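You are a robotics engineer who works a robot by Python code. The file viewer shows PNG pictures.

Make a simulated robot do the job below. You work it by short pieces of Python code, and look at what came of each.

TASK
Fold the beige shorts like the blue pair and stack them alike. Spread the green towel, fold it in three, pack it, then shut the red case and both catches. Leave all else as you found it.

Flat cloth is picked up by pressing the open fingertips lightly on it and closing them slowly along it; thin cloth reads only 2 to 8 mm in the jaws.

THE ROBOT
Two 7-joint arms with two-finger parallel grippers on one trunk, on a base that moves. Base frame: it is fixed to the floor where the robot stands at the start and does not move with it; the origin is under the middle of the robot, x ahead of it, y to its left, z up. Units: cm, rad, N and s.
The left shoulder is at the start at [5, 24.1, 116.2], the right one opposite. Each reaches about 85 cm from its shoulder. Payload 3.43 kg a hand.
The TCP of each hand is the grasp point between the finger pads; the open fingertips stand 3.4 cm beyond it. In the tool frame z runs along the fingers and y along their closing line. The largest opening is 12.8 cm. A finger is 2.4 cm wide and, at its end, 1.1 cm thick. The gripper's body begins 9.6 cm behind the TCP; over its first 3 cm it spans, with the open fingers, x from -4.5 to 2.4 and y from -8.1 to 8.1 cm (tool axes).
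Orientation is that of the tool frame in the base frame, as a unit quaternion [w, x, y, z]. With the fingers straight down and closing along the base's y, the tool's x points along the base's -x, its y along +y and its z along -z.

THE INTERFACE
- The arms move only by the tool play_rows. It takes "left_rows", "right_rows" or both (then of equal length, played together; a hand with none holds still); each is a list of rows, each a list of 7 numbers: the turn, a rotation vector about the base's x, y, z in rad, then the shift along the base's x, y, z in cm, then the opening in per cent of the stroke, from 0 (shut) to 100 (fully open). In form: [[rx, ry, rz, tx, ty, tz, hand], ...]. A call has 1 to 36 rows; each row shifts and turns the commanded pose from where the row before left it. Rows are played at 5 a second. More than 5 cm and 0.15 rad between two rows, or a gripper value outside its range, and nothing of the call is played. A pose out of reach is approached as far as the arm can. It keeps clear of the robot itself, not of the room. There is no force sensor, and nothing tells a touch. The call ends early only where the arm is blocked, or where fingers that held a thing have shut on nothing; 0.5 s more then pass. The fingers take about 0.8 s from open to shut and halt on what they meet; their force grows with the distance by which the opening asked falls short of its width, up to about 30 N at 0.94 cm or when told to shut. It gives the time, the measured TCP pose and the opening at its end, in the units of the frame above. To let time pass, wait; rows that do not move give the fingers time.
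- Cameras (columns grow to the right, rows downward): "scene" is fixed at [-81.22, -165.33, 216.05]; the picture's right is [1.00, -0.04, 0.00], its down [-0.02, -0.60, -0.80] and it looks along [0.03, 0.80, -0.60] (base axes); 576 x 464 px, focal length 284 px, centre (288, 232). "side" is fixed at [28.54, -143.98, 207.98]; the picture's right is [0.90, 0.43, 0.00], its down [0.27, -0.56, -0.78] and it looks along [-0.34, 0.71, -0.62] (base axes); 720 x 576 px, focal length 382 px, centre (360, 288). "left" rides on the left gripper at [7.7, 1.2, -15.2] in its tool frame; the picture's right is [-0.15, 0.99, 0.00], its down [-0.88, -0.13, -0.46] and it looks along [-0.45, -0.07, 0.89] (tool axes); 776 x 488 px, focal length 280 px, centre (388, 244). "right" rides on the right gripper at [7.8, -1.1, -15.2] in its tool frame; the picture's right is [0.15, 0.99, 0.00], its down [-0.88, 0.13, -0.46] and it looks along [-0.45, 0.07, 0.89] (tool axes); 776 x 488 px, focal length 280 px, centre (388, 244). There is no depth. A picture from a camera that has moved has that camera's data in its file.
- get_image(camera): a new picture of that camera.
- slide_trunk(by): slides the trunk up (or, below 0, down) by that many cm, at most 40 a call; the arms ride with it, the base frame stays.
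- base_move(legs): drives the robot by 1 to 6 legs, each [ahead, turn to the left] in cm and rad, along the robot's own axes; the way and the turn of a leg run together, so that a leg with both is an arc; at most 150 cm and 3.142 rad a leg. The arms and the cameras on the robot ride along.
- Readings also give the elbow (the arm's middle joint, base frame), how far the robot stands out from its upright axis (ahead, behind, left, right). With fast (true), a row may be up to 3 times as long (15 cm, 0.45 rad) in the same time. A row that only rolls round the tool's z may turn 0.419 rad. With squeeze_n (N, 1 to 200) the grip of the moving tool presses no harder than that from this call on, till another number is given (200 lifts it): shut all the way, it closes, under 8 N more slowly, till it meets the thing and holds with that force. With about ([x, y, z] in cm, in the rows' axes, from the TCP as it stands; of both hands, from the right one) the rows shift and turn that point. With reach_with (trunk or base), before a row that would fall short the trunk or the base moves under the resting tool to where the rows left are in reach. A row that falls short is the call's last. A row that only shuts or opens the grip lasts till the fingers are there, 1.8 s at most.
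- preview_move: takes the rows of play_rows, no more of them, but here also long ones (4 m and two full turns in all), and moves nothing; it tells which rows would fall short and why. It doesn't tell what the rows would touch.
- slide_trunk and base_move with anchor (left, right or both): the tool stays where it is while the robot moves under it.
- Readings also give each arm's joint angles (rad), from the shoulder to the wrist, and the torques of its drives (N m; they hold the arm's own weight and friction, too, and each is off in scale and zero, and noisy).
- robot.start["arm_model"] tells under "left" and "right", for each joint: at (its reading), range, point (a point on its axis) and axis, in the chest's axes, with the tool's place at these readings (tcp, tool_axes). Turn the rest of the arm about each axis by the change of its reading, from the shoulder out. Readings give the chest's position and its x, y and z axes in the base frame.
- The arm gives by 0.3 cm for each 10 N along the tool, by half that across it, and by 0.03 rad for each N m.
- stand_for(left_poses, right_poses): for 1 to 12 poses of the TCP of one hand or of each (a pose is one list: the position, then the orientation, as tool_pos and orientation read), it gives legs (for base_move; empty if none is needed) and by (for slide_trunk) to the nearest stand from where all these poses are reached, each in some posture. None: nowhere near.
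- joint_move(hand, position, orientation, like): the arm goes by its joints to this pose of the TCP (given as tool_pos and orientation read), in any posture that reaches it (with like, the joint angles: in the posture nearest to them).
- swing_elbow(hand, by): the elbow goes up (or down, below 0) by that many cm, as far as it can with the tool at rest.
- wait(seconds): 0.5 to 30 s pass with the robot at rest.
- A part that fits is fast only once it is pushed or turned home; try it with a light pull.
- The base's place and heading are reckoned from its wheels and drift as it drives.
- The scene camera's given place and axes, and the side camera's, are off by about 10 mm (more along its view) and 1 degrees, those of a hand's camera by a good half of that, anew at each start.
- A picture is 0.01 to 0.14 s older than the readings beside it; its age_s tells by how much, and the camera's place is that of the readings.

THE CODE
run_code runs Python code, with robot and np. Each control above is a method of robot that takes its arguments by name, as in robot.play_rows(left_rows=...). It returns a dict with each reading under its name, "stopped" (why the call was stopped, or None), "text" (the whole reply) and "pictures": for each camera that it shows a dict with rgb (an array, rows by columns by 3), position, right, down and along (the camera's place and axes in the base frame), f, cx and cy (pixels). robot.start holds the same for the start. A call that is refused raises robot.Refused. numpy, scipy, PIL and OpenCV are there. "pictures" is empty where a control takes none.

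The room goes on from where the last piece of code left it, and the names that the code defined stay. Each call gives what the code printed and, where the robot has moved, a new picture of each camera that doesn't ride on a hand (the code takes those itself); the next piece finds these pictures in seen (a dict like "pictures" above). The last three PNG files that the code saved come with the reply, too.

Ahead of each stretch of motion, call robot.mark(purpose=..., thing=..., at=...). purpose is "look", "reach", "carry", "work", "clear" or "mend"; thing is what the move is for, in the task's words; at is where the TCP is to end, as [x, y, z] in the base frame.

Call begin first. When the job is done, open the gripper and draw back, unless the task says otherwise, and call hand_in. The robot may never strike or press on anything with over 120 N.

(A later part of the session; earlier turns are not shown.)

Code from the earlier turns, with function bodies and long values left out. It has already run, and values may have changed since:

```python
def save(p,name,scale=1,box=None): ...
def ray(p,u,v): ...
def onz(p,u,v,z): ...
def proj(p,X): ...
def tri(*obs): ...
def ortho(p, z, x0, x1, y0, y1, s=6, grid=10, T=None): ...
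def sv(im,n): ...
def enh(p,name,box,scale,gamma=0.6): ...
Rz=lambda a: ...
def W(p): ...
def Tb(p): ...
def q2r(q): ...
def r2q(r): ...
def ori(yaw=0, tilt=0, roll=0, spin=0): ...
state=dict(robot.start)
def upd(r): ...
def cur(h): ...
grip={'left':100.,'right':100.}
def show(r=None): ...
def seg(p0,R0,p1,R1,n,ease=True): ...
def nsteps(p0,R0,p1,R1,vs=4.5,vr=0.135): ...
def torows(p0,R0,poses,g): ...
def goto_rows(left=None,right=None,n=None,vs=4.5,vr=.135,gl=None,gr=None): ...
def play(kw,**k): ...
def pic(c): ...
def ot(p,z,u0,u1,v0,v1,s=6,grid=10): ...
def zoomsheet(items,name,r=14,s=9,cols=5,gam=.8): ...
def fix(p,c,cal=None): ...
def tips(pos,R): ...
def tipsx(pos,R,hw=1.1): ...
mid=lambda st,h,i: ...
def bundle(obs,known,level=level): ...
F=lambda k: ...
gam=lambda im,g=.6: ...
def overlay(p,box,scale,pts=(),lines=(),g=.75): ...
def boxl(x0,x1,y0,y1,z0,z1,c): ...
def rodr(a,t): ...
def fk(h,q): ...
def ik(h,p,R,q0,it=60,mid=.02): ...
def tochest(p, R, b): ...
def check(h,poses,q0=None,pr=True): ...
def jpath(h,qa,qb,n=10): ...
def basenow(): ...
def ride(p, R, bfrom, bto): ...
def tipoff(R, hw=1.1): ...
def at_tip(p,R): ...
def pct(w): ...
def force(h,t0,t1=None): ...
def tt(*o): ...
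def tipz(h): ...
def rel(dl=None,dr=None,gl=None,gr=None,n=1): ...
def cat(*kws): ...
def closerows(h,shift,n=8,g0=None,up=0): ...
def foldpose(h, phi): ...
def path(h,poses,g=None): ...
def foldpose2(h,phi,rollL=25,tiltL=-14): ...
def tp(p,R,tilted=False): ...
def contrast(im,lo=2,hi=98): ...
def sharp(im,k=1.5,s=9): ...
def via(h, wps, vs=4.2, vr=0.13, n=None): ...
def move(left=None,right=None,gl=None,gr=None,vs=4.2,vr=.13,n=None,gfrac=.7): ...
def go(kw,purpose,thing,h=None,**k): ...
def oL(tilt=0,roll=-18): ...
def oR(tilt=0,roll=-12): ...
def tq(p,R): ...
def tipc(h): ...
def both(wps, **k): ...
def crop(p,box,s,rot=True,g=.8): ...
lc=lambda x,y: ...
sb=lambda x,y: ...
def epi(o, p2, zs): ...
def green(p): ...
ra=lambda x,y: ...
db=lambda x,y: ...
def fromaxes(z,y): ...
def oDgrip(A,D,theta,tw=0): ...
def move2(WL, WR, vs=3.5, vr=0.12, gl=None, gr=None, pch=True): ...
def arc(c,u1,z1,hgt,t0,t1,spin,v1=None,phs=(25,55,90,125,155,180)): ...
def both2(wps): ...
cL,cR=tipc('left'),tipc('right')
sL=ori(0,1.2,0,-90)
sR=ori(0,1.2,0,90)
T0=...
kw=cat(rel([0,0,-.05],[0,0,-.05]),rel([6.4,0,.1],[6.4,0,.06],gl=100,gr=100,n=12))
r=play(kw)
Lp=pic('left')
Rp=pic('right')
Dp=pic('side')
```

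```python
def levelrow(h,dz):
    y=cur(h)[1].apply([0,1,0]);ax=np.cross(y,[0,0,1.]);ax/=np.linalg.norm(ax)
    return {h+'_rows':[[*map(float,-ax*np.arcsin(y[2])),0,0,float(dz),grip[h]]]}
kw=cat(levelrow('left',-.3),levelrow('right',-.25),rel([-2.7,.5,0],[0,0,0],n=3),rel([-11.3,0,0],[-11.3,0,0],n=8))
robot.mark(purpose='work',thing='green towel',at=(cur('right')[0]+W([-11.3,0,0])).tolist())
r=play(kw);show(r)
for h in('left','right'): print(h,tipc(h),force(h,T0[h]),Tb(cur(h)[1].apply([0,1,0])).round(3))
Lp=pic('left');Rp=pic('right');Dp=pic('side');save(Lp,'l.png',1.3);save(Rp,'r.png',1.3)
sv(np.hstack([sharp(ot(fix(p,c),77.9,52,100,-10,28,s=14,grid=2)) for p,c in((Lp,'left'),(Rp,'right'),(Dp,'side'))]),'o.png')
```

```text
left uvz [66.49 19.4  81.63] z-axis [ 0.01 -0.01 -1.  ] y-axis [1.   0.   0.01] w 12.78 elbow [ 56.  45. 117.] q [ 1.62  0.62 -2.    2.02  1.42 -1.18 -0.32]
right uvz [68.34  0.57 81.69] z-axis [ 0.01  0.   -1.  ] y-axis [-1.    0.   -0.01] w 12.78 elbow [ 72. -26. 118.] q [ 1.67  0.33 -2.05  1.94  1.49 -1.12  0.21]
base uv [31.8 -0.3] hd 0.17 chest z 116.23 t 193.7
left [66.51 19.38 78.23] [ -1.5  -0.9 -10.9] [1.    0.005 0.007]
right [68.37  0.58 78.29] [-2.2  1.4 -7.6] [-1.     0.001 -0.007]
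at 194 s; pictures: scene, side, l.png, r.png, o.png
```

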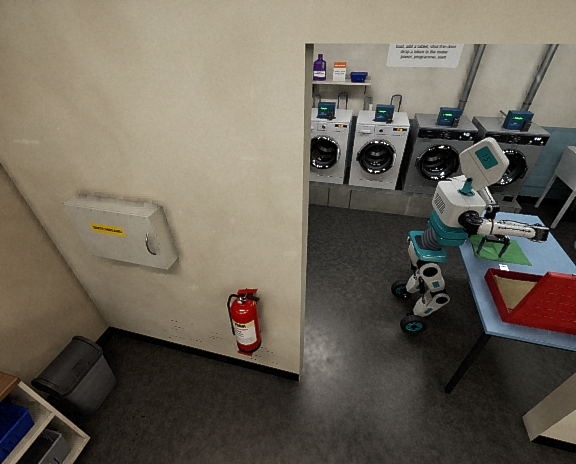

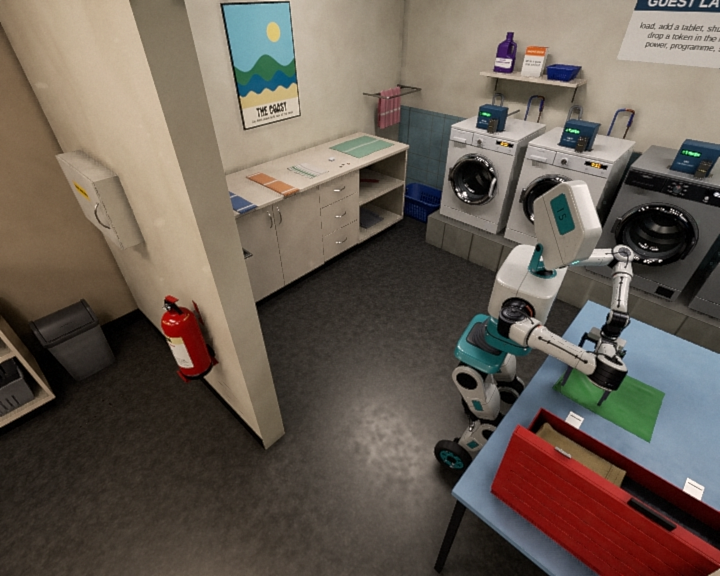

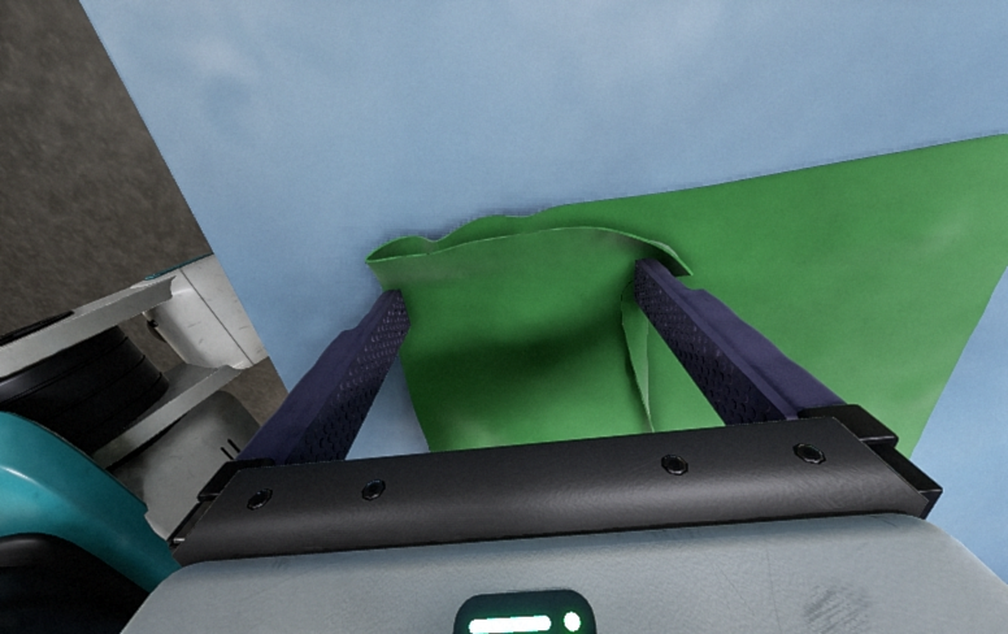

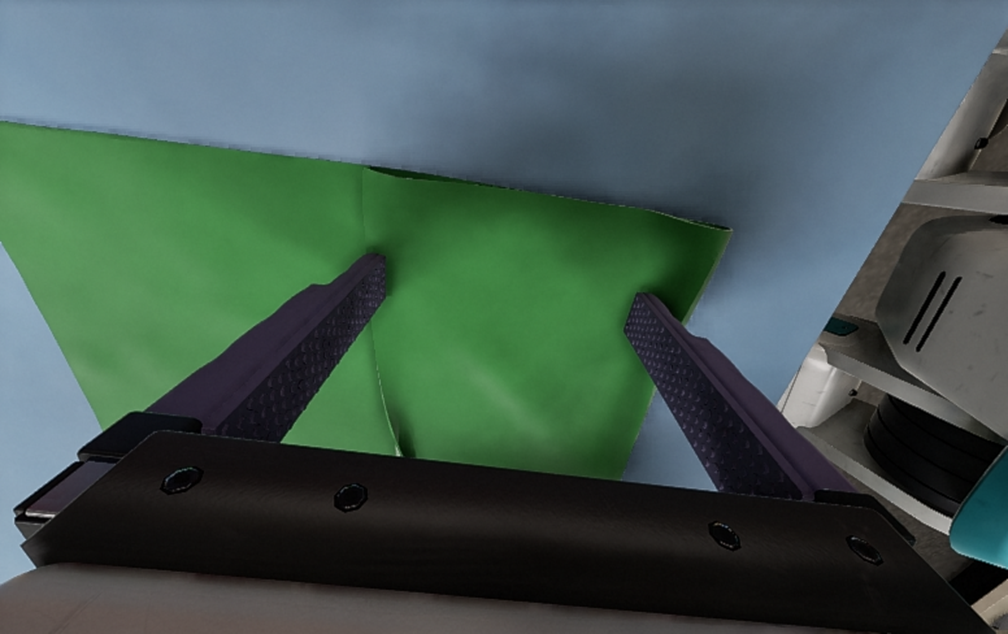

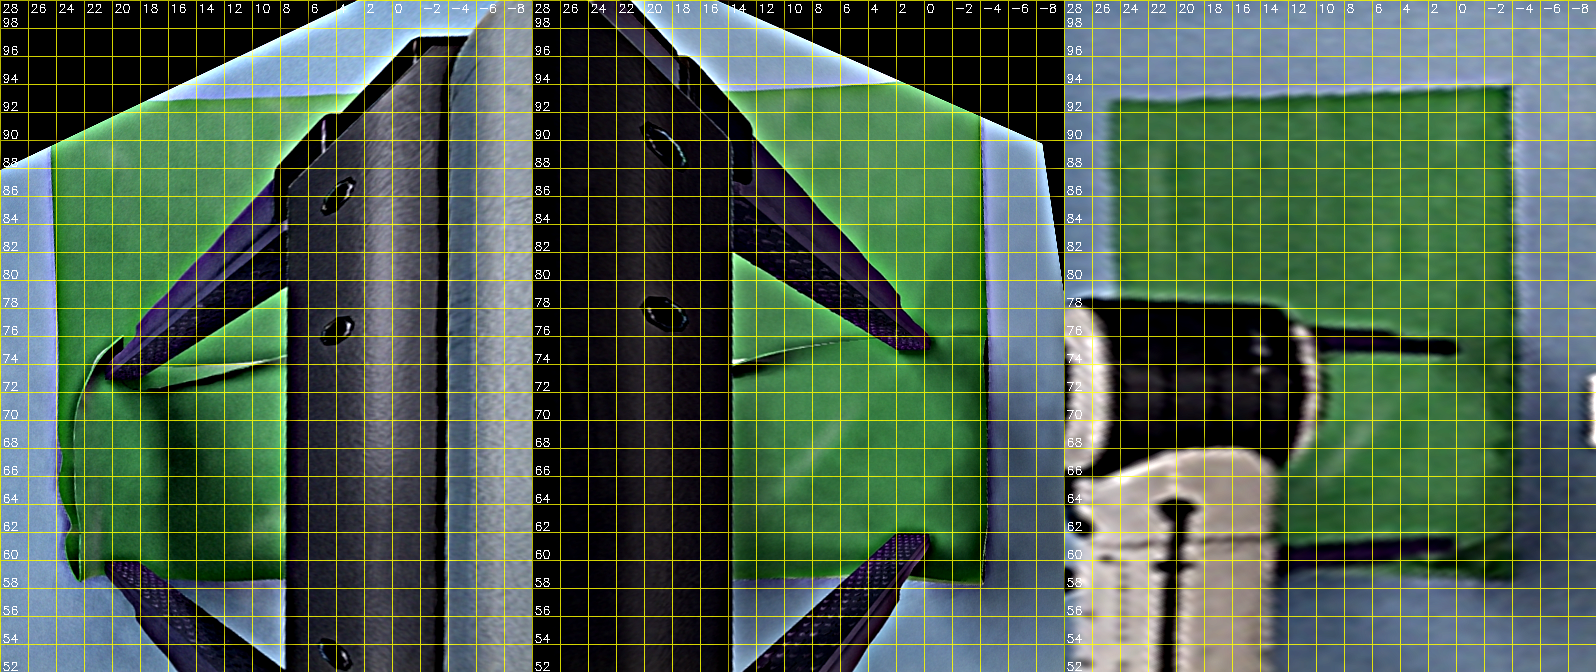

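```python
pl=pic('left');pr=pic('right');ps=pic('side')
print(tipc('left'),tipc('right'),force('left',T0['left']),force('right',T0['right']),basenow())
sv(np.vstack([gam(np.asarray(pl['rgb']),.8),gam(np.asarray(pr['rgb']),.8)]),'a.png')
sv(np.hstack([ot(fix(pl,'left'),77.6,50,102,-15,35,10,5),ot(fix(pr,'right'),77.6,50,102,-15,35,10,5)]),'b.png')
sv(ot(fix(ps,'side'),77.6,45,125,-70,40,8,10),'c.png')
```

```text
[66.51 19.38 78.23] [68.37  0.58 78.29] [ -1.5  -0.9 -10.9] [-2.2  1.4 -7.6] (31.79, -0.33, 9.74, 116.23)
at 194 s; pictures: a.png, b.png, c.png
```

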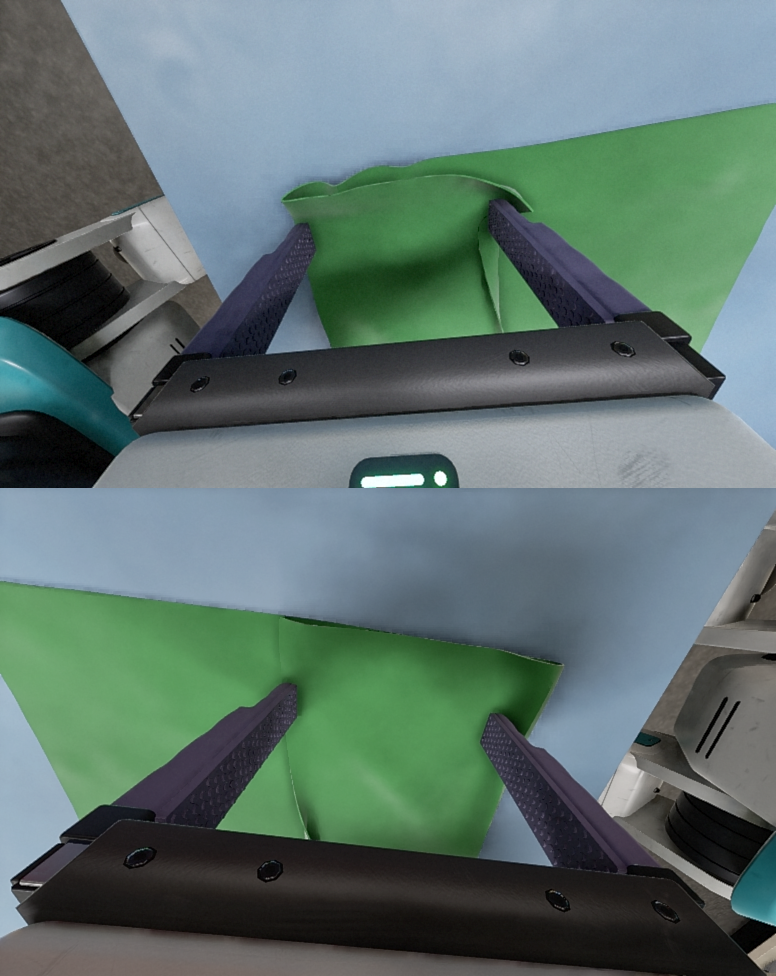

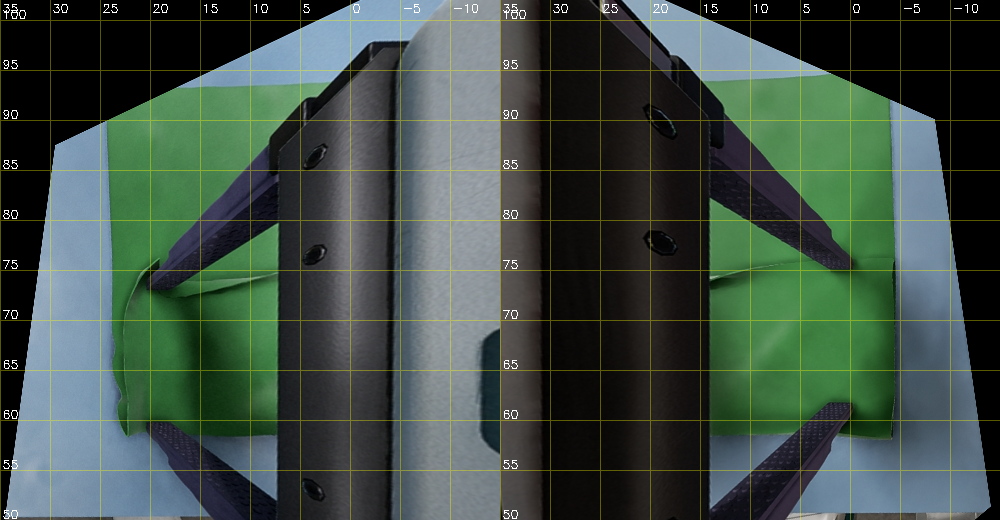

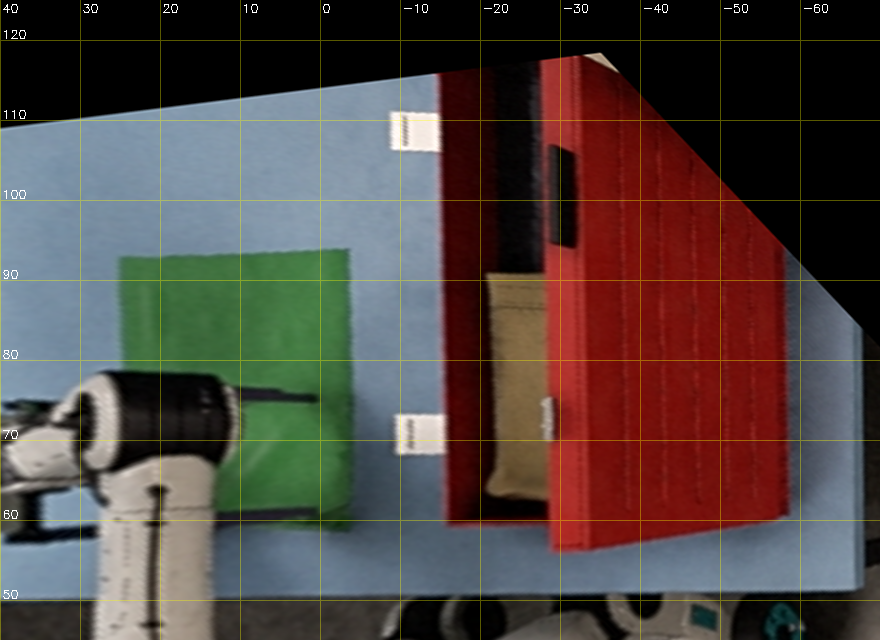

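```python
RL=ori(0,0,0,-90);RR=ori(0,0,0,90)
WL=[([66.6,19.4,81.5],RL),([73,19.6,85],RL),([84,20.2,84.5],RL),([89.6,20.6,81.0],RL)]
WR=[([68.4,0.6,81.5],RR),([74,0.5,85],RR),([85,0.2,84.5],RR),([90.4,0.0,81.0],RR)]
kw=move2(WL,WR,vs=3.5)
n=len(kw['left_rows'])
for h in('left','right'):
    for i,row in enumerate(kw[h+'_rows']):
        row[6]=float(100+(pct(4.3)-100)*np.clip((i-1)/(n-3),0,1))
r=go(kw,'reach','green towel')
pl=pic('left');pr=pic('right');ps=pic('side')
print(tipc('left'),tipc('right'),force('left',T0['left']),force('right',T0['right']),basenow())
sv(np.vstack([gam(np.asarray(pl['rgb']),.8),gam(np.asarray(pr['rgb']),.8)]),'a.png')
sv(np.hstack([ot(fix(pl,'left'),77.6,50,102,-15,35,10,5),ot(fix(pr,'right'),77.6,50,102,-15,35,10,5)]),'b.png')
sv(ot(fix(ps,'side'),77.6,45,105,-20,40,12,10),'c.png')
```

```text
rows 10 sep 18.9 20.6
left uvz [89.41 20.63 84.09] z-axis [-0.01  0.   -1.  ] y-axis [ 1.   -0.   -0.01] w 4.33 elbow [ 63.  32. 114.] q [ 1.52  0.14 -1.84  0.8   1.73 -1.34 -1.1 ]
right uvz [90.33 -0.1  84.05] z-axis [ 0. -0. -1.] y-axis [-1.  0. -0.] w 4.28 elbow [ 72. -22. 116.] q [ 1.58  0.21 -1.92  1.01  1.76 -1.28 -0.62]
base uv [31.8 -0.3] hd 0.17 chest z 116.33 t 196.2
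[89.39 20.63 80.69] [90.33 -0.12 80.65] [0.3 1.6 5. ] [-0.4 -1.7  9.5] (31.78, -0.32, 9.74, 116.33)
at 196 s; pictures: scene, side, a.png, b.png, c.png
```

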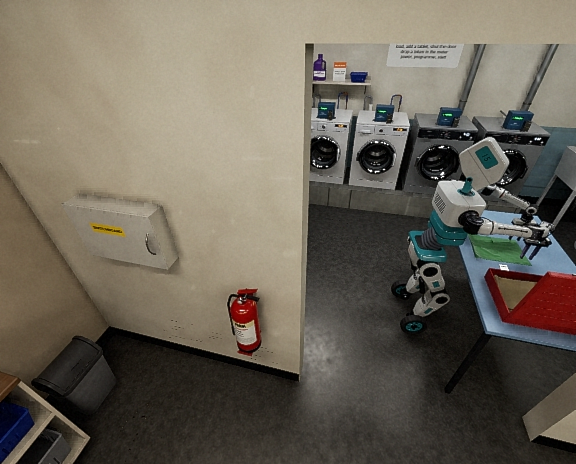

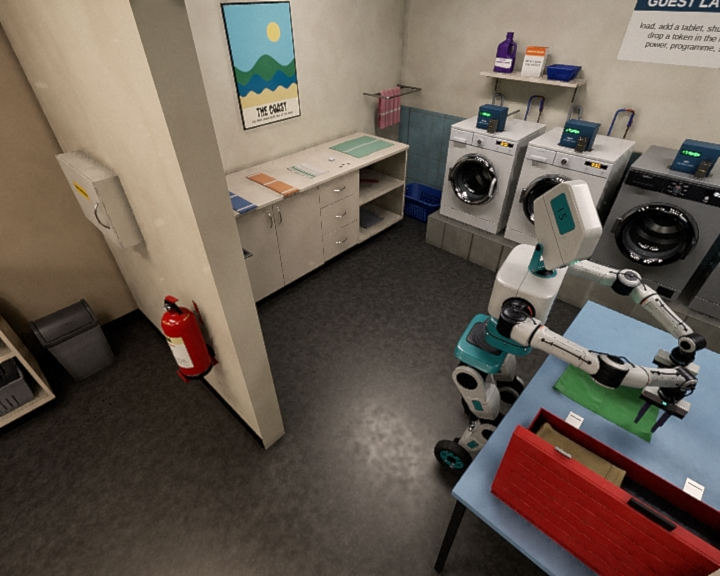

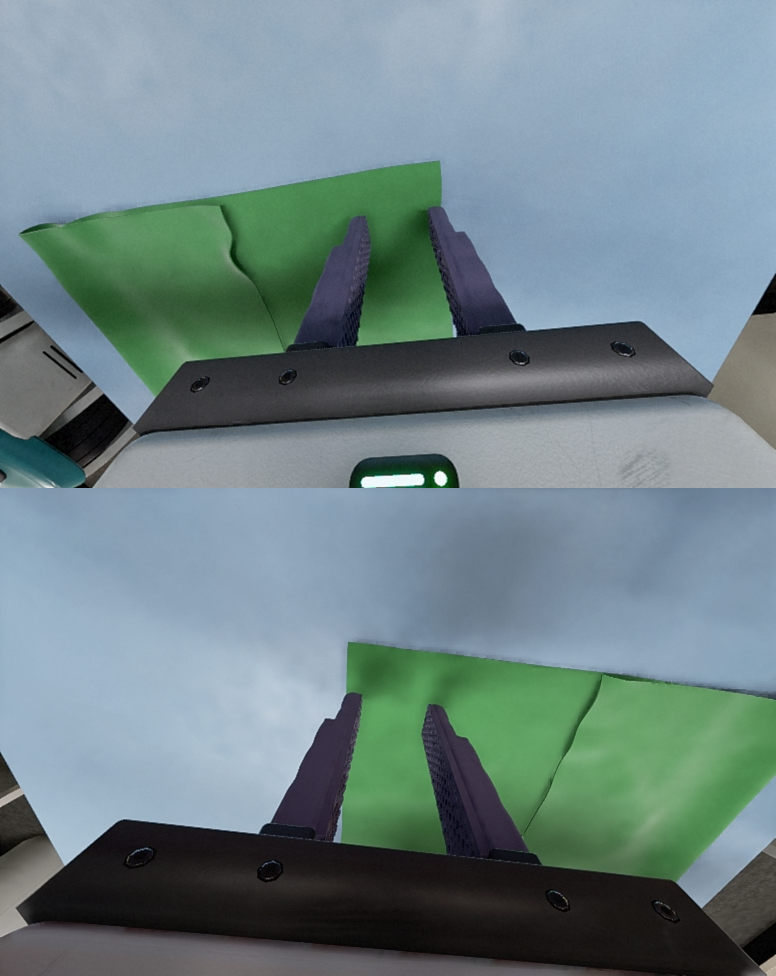

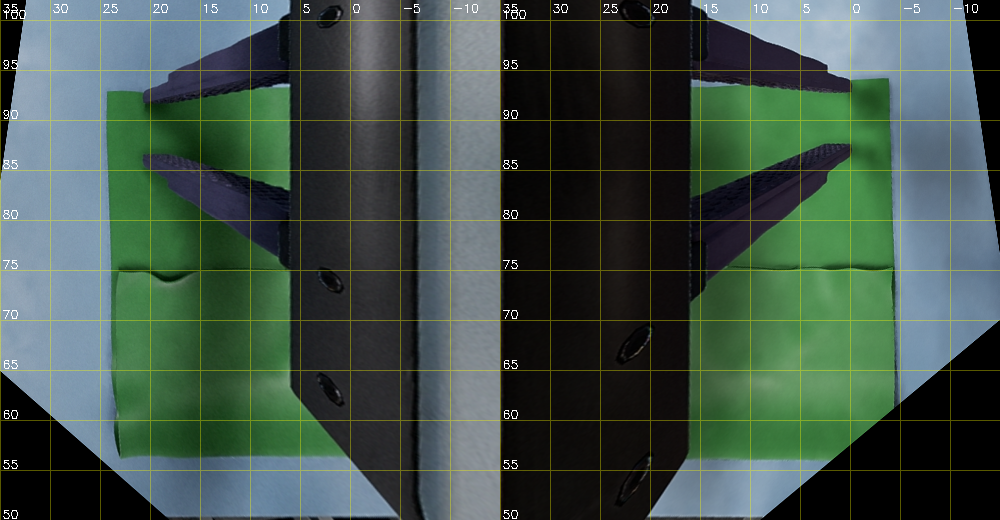

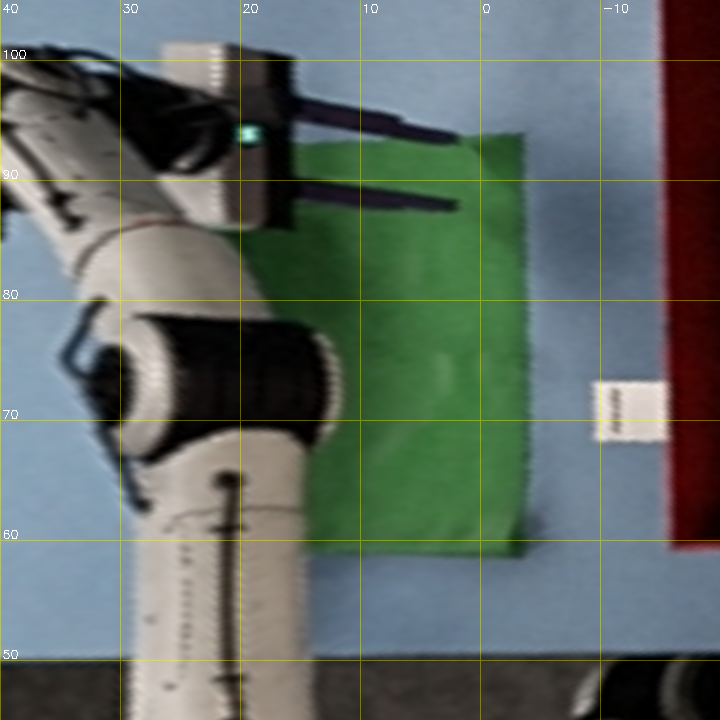

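```python
T0={h:np.array(state[h+'_joint torques']) for h in('left','right')}
kw=move(left=[tq([89.8,20.6,77.82],RL)],right=[tq([90.8,0.0,77.82],RR)],n=4)
r=go(kw,'reach','green towel')
print(tipc('left'),tipc('right'),force('left',T0['left']),force('right',T0['right']))
pl=pic('left');pr=pic('right')
sv(np.vstack([crop(pl,(250,120,550,330),2.5,False),crop(pr,(250,120,550,330),2.5,False)]),'a.png')
```

```text
left uvz [89.84 20.64 81.52] z-axis [ 0.01  0.01 -1.  ] y-axis [ 1.   -0.    0.01] w 4.33 elbow [ 63.  31. 113.] q [ 1.46  0.11 -1.84  0.72  1.7  -1.31 -1.13]
right uvz [ 9.083e+01 -1.000e-02  8.167e+01] z-axis [ 0.  0. -1.] y-axis [-1.  0. -0.] w 4.25 elbow [ 72. -22. 114.] q [ 1.52  0.18 -1.91  0.94  1.74 -1.25 -0.65]
base uv [31.8 -0.3] hd 0.17 chest z 116.36 t 197.5
[89.86 20.65 78.12] [90.84  0.   78.27] [ 0.3 -0.6 -5.8] [ 0.8  2.1 -8.8]
at 198 s; pictures: scene, side, a.png
```

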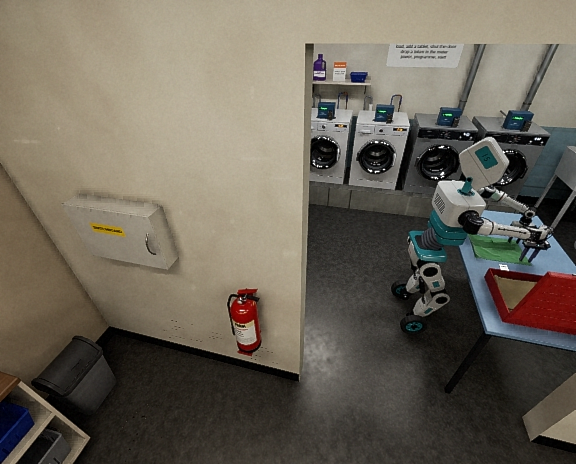

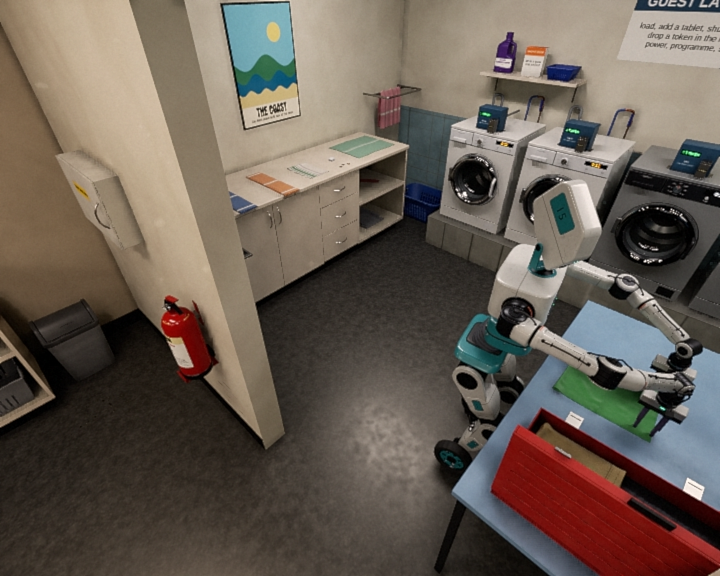

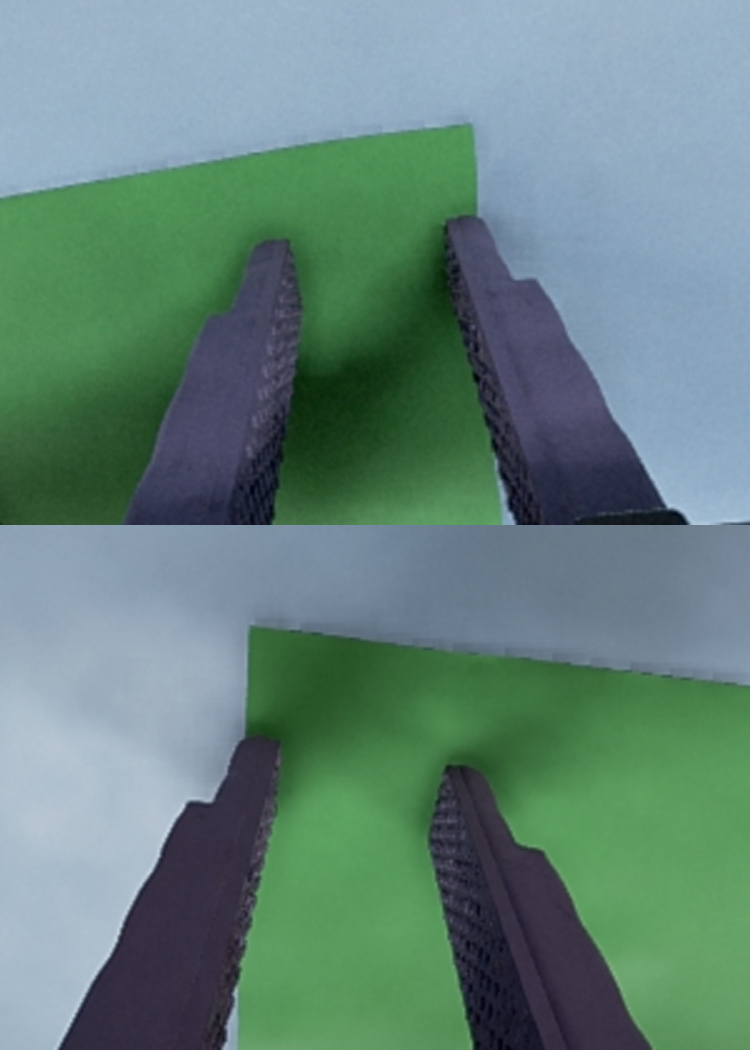

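```python
print(cur('left')[1].apply([0,1,0]),cur('right')[1].apply([0,1,0]))
kw=cat({**levelrow('left',-0.08),**levelrow('right',0.0)},{**closerows('left',[-2.1,0,0],10),**closerows('right',[-2.1,0,0],10)})
r=go(kw,'reach','green towel')
print(tipc('left'),tipc('right'),force('left',T0['left']),force('right',T0['right']))
pl=pic('left');pr=pic('right')
sv(np.vstack([crop(pl,(220,100,560,340),2.2,False),crop(pr,(220,100,560,340),2.2,False)]),'a.png')
```

```text
[ 0.95418436 -0.299152    0.00634726] [-0.9533649   0.30181083 -0.00236274]
left uvz [87.89 20.58 81.52] z-axis [ 0. -0. -1.] y-axis [ 1. -0.  0.] w 0.25 elbow [ 62.  34. 114.] q [ 1.5   0.19 -1.88  0.91  1.72 -1.27 -1.04]
right uvz [8.887e+01 8.000e-02 8.167e+01] z-axis [ 0.01  0.   -1.  ] y-axis [-1.    0.   -0.01] w 0.35 elbow [ 72. -23. 115.] q [ 1.55  0.22 -1.95  1.08  1.74 -1.22 -0.56]
base uv [31.8 -0.3] hd 0.17 chest z 116.3 t 200.6
[87.9  20.58 78.12] [88.9   0.1  78.27] [-0.9 -0.3 -7.3] [ -1.5   1.7 -12.1]
at 201 s; pictures: scene, side, a.png
```

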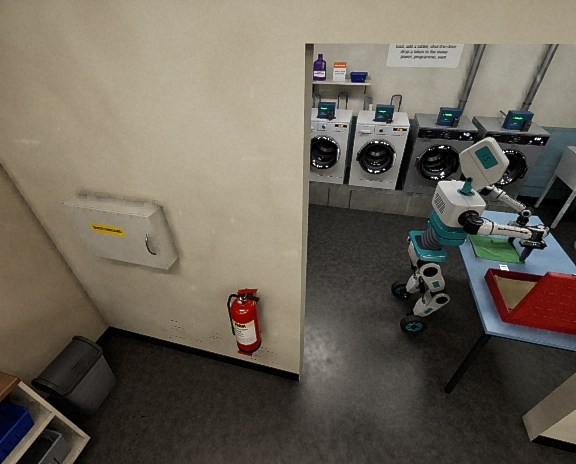

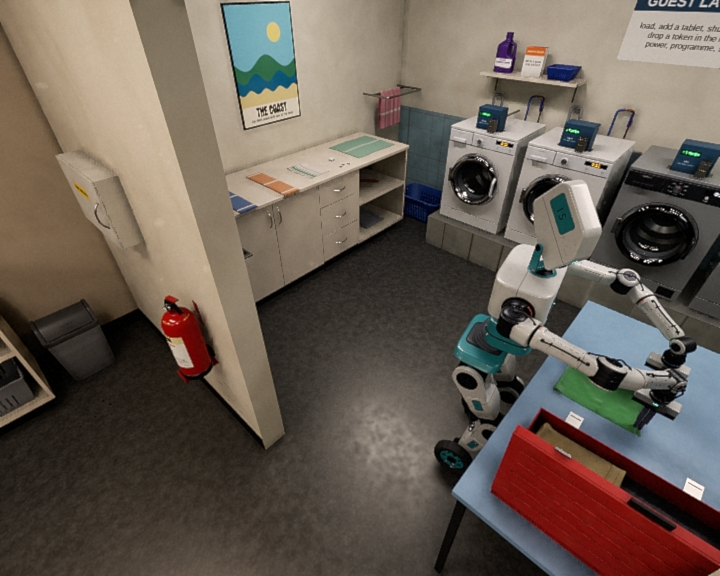

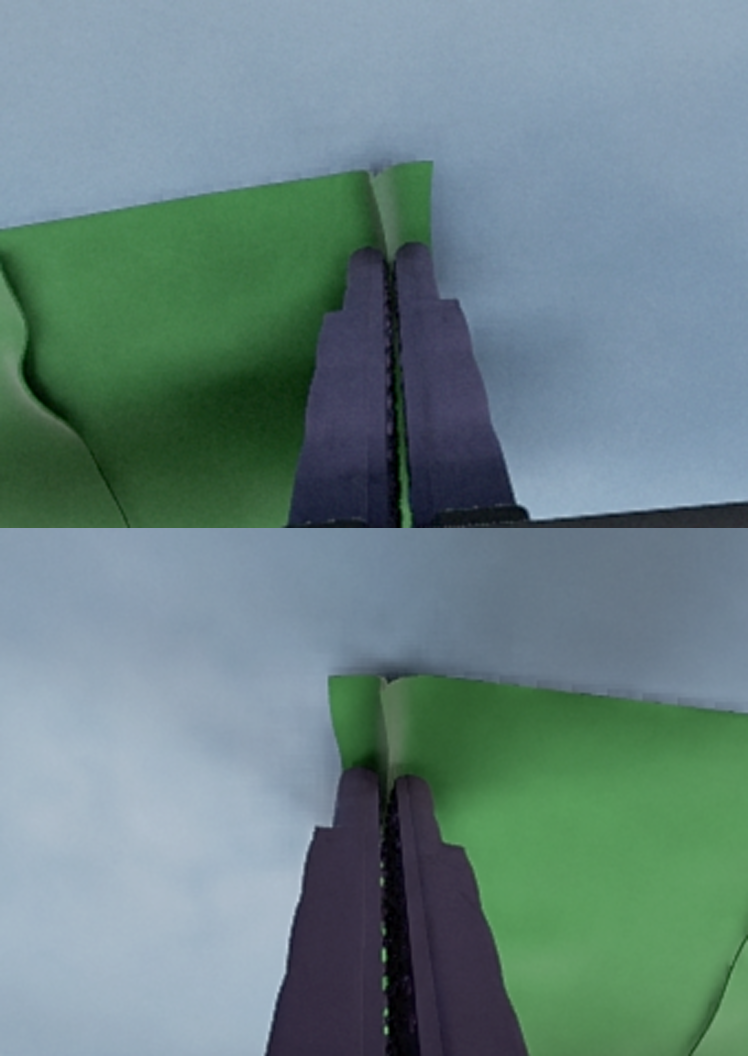

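```python
WL=arc(tipc('left'),70.8,80.6,7.6,0,0,-90,v1=20.2)
WR=arc(tipc('right'),70.8,80.6,8.2,0,0,90,v1=-0.25)
kw=move2(WL,WR,vs=2.2,pch=False)
r=go(kw,'work','green towel')
print(tipc('left'),tipc('right'))
pl=pic('left');pr=pic('right');ps=pic('side')
sv(np.vstack([gam(np.asarray(pl['rgb']),.8),gam(np.asarray(pr['rgb']),.8)]),'a.png')
sv(np.hstack([ot(fix(pl,'left'),78.0,50,90,-15,35,10,5),ot(fix(pr,'right'),78.0,50,90,-15,35,10,5)]),'b.png')
sv(ot(fix(ps,'side'),77.8,45,105,-20,40,12,10),'c.png')
```

```text
rows 15 sep 20.4 20.5
left uvz [70.6  20.23 83.63] z-axis [-0.01  0.   -1.  ] y-axis [ 1.   -0.   -0.01] w 0.25 elbow [ 56.  44. 118.] q [ 1.65  0.59 -1.96  1.87  1.53 -1.23 -0.47]
right uvz [70.69 -0.32 83.53] z-axis [-0.01 -0.   -1.  ] y-axis [-1.   -0.    0.01] w 0.25 elbow [ 71. -28. 119.] q [ 1.69  0.38 -2.01  1.89  1.57 -1.17  0.09]
base uv [31.8 -0.3] hd 0.17 chest z 116.32 t 204.1
[70.58 20.24 80.23] [70.65 -0.34 80.13]
at 204 s; pictures: scene, side, a.png, b.png, c.png
```

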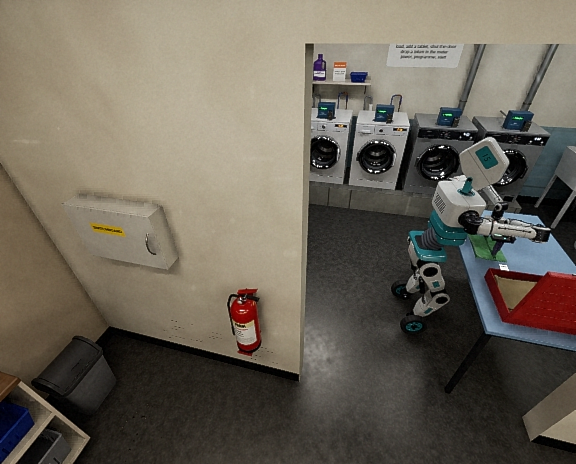

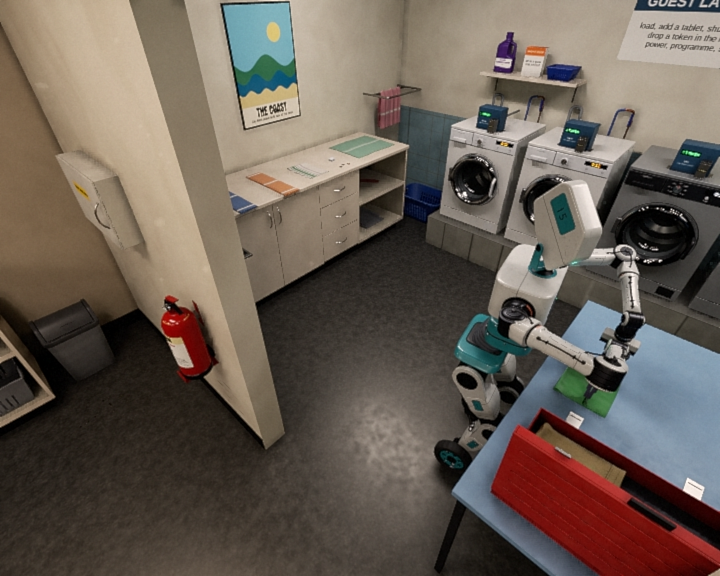

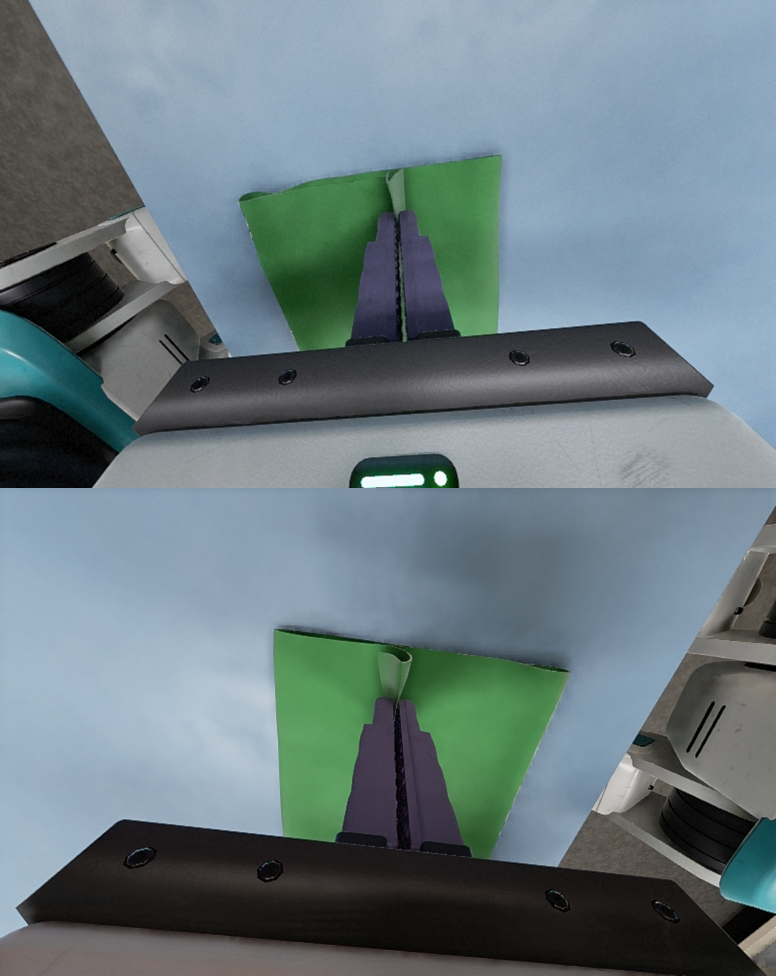

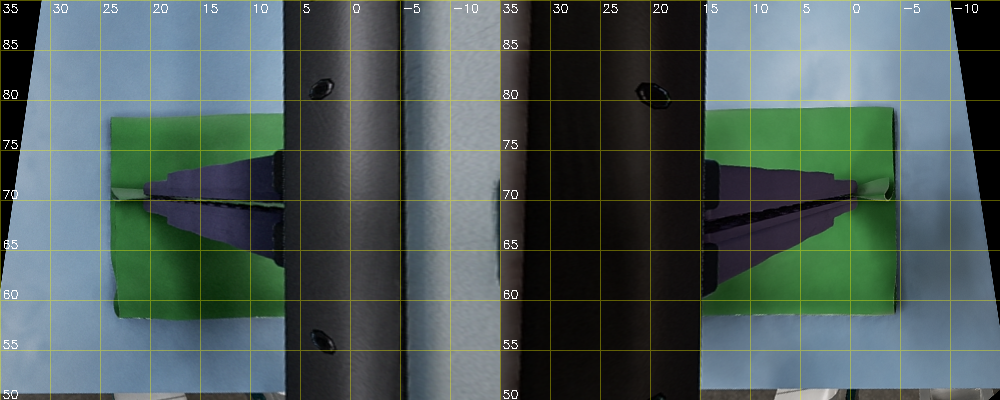

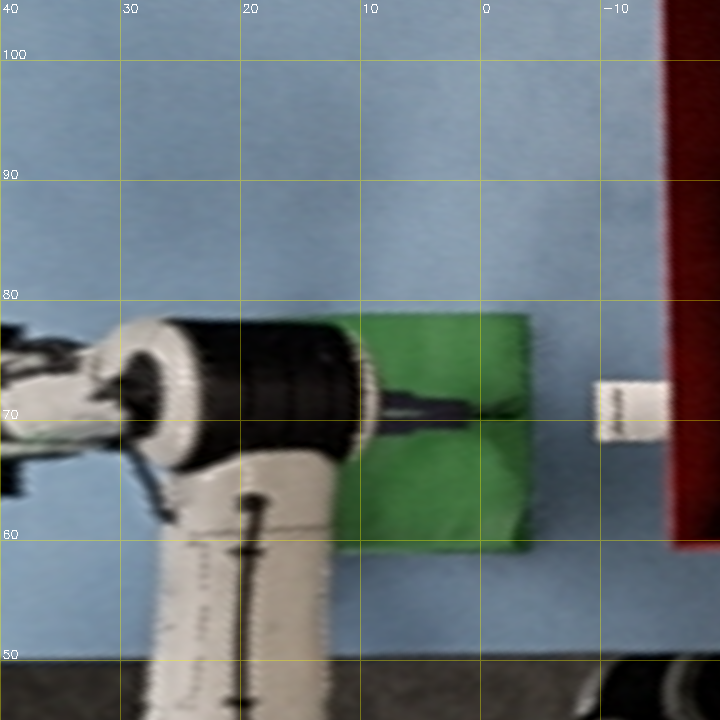

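```python
sv(np.vstack([crop(pl,(330,135,520,240),5,False),crop(pr,(260,125,450,230),5,False)]),'a.png')
print(tipc('left'),tipc('right'))
for p,c,pts in((pl,'left',[(501,155),(239,200)]),(pr,'right',[(274,629-488),(569,672-488)])):
    for x in pts:
        print(c,x,[Tb(onz(fix(p,c),x[0],x[1],z)).round(1) for z in(77.6,78.2,78.8)])
```

```text
[70.58 20.24 80.23] [70.65 -0.34 80.13]
left (501, 155) [array([78.4, 23.8, 77.6]), array([78.2, 23.9, 78.2]), array([78. , 24. , 78.8])]
left (239, 200) [array([58.1, 23. , 77.6]), array([58.4, 23.2, 78.2]), array([58.8, 23.3, 78.8])]
right (274, 141) [array([79.3, -4.3, 77.6]), array([79.1, -4.4, 78.2]), array([78.9, -4.5, 78.8])]
right (569, 184) [array([58.3, -4.4, 77.6]), array([58.8, -4.5, 78.2]), array([59.2, -4.6, 78.8])]
at 204 s; pictures: a.png
```

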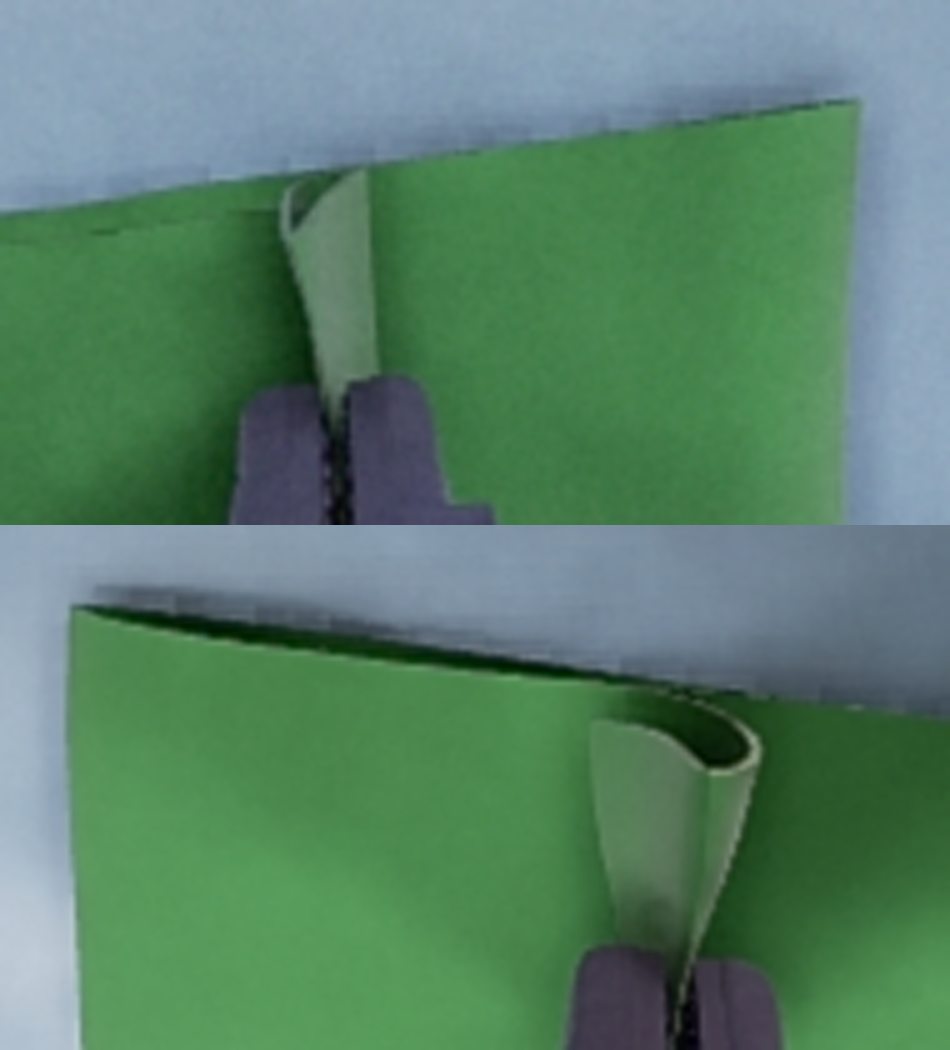

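```python
kw1=move(left=[tq([67.9,20.2,79.2],RL)],right=[tq([66.9,-0.35,79.2],RR)],n=4)
kw2=rel([-0.3,0,0],[-0.3,0,0],pct(1.3),pct(1.3),n=1)
for h in kw2: kw2[h][0][6]=pct(1.3)
kw3={h+'_rows':[[0,0,0,*map(float,W(np.array([-0.55,0,0]))),float(pct(w))] for w in(2.2,3.1)] for h in('left','right')}
r=go(cat(kw1,kw2,kw3),'work','green towel')
print(tipc('left'),tipc('right'))
pl=pic('left');pr=pic('right');ps=pic('side')
sv(np.vstack([crop(pl,(240,130,560,300),3,False),crop(pr,(240,120,560,290),3,False)]),'a.png')
sv(np.hstack([ot(fix(pl,'left'),78.2,50,90,-15,35,10,5),ot(fix(pr,'right'),78.2,50,90,-15,35,10,5)]),'b.png')
sv(ot(fix(ps,'side'),77.8,45,105,-20,40,12,10),'c.png')
```

```text
left uvz [66.6  20.18 82.61] z-axis [ 0.   -0.01 -1.  ] y-axis [ 1. -0.  0.] w 3.12 elbow [ 55.  46. 118.] q [ 1.65  0.64 -2.01  2.03  1.45 -1.19 -0.35]
right uvz [65.53 -0.32 82.59] z-axis [-0. -0. -1.] y-axis [-1.  0.  0.] w 3.08 elbow [ 72. -27. 119.] q [ 1.69  0.35 -2.04  2.05  1.48 -1.14  0.3 ]
base uv [31.8 -0.3] hd 0.17 chest z 116.23 t 205.9
[66.61 20.16 79.21] [65.53 -0.33 79.19]
at 206 s; pictures: scene, side, a.png, b.png, c.png
```

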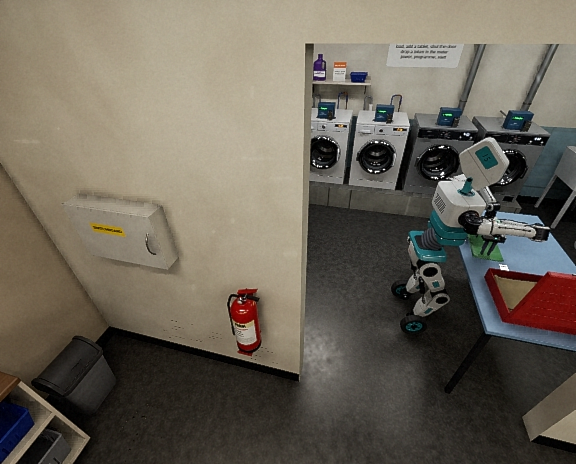

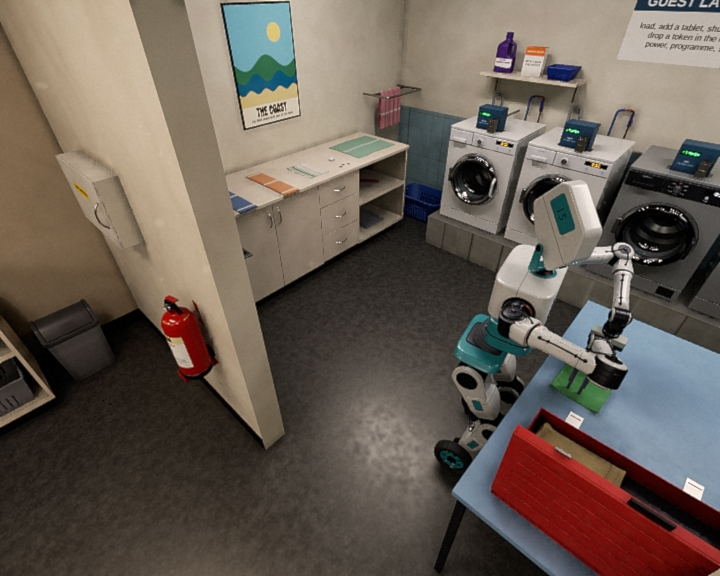

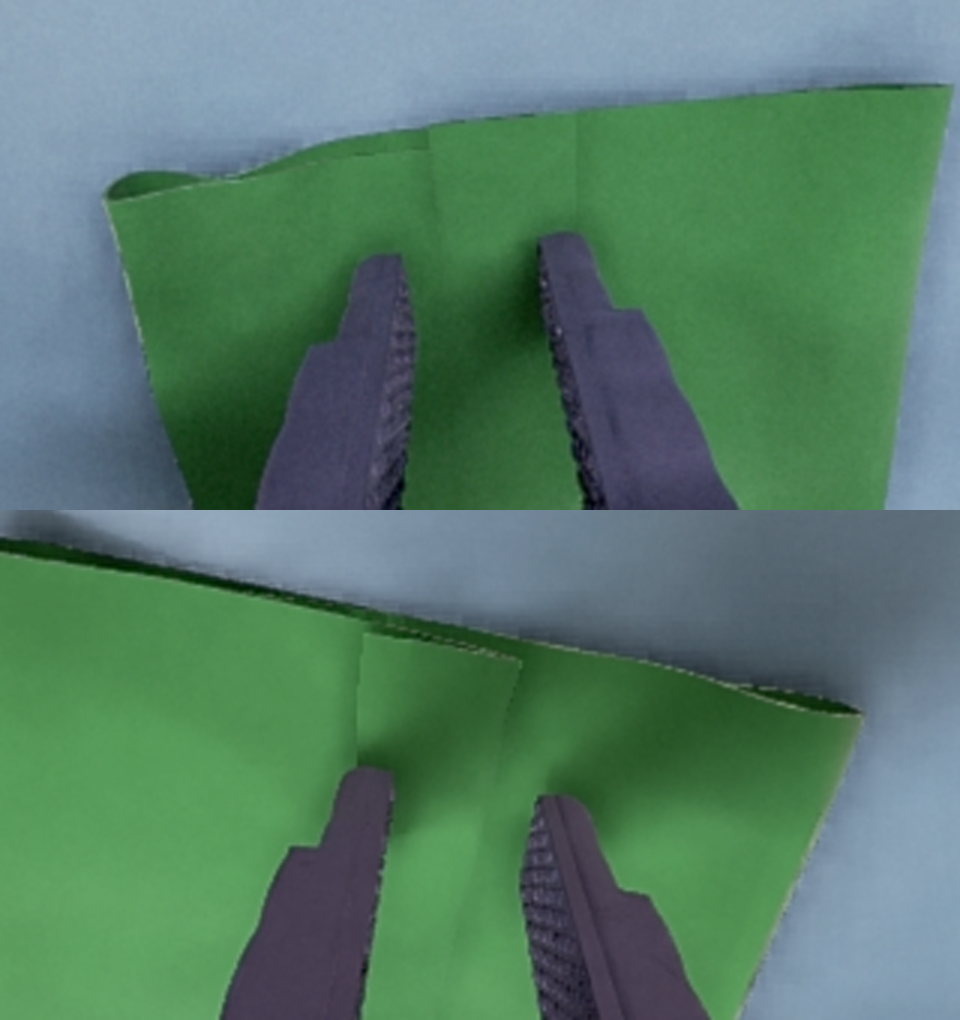

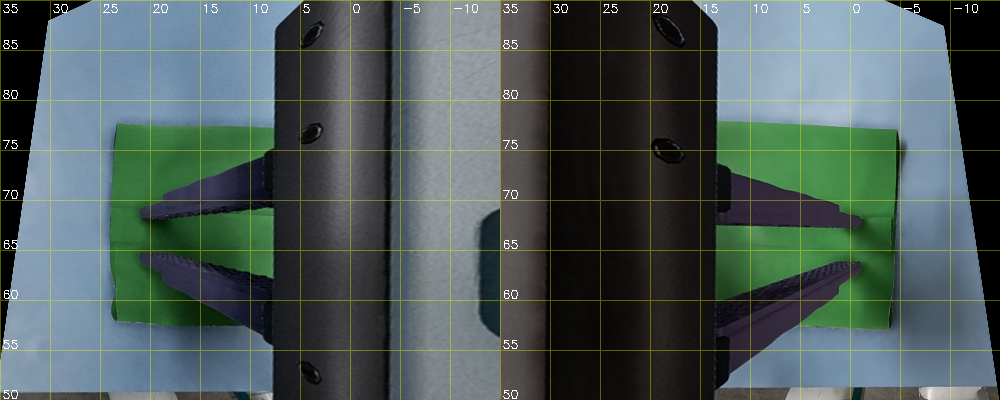

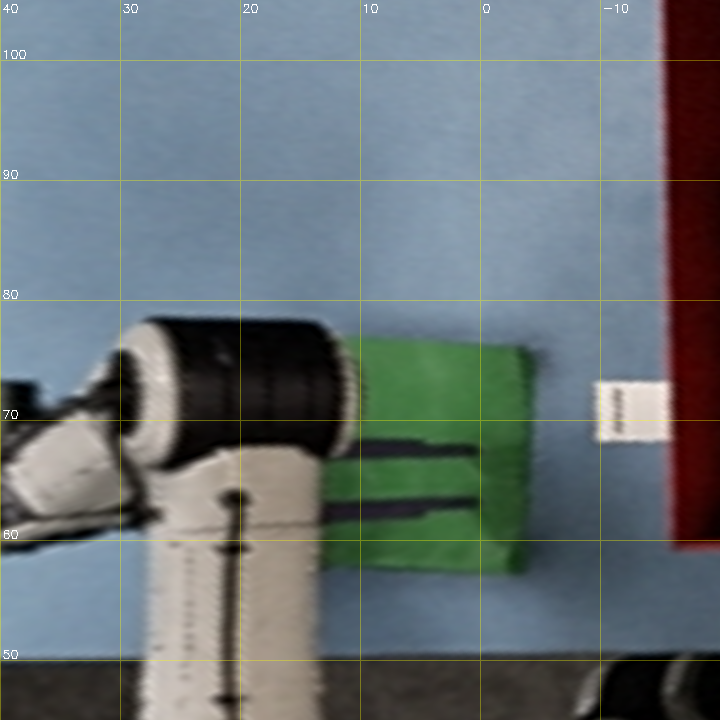

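```python
def px(c,x,y):
    return (240+x/3,(130+y/3) if c=='left' else (120+(y-510)/3))
P={'left':dict(near=(104,198),crease=(428,127),hem=(577,113),far=(951,86)),'right':dict(near=(862,713),crease=(522,660),hem=(362,632))}
for c,p in(('left',pl),('right',pr)):
    for k,x in P[c].items():
        print(c,k,[Tb(onz(fix(p,c),*px(c,*x),z)).round(1) for z in(77.8,78.4,79.0)])
sv(np.vstack([crop(pl,(230,120,610,350),2.6,False),crop(pr,(180,100,560,330),2.6,False)]),'a.png')
sv(crop(ps,(535,345,635,435),9,False),'b.png')
```

```text
left near [array([57.7, 23.2, 77.8]), array([58. , 23.4, 78.4]), array([58.3, 23.5, 79. ])]
left crease [array([65.8, 23.9, 77.8]), array([65.9, 24. , 78.4]), array([65.9, 24.1, 79. ])]
left hem [array([69.3, 23.7, 77.8]), array([69.3, 23.9, 78.4]), array([69.2, 24. , 79. ])]
left far [array([77.9, 23.2, 77.8]), array([77.5, 23.3, 78.4]), array([77.2, 23.5, 79. ])]
right near [array([56.8, -3.9, 77.8]), array([57.1, -4. , 78.4]), array([57.5, -4.1, 79. ])]
right crease [array([64.7, -3.9, 77.8]), array([64.8, -4.1, 78.4]), array([64.9, -4.2, 79. ])]
right hem [array([68.3, -4. , 77.8]), array([68.2, -4.1, 78.4]), array([68.2, -4.2, 79. ])]
at 206 s; pictures: a.png, b.png
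```

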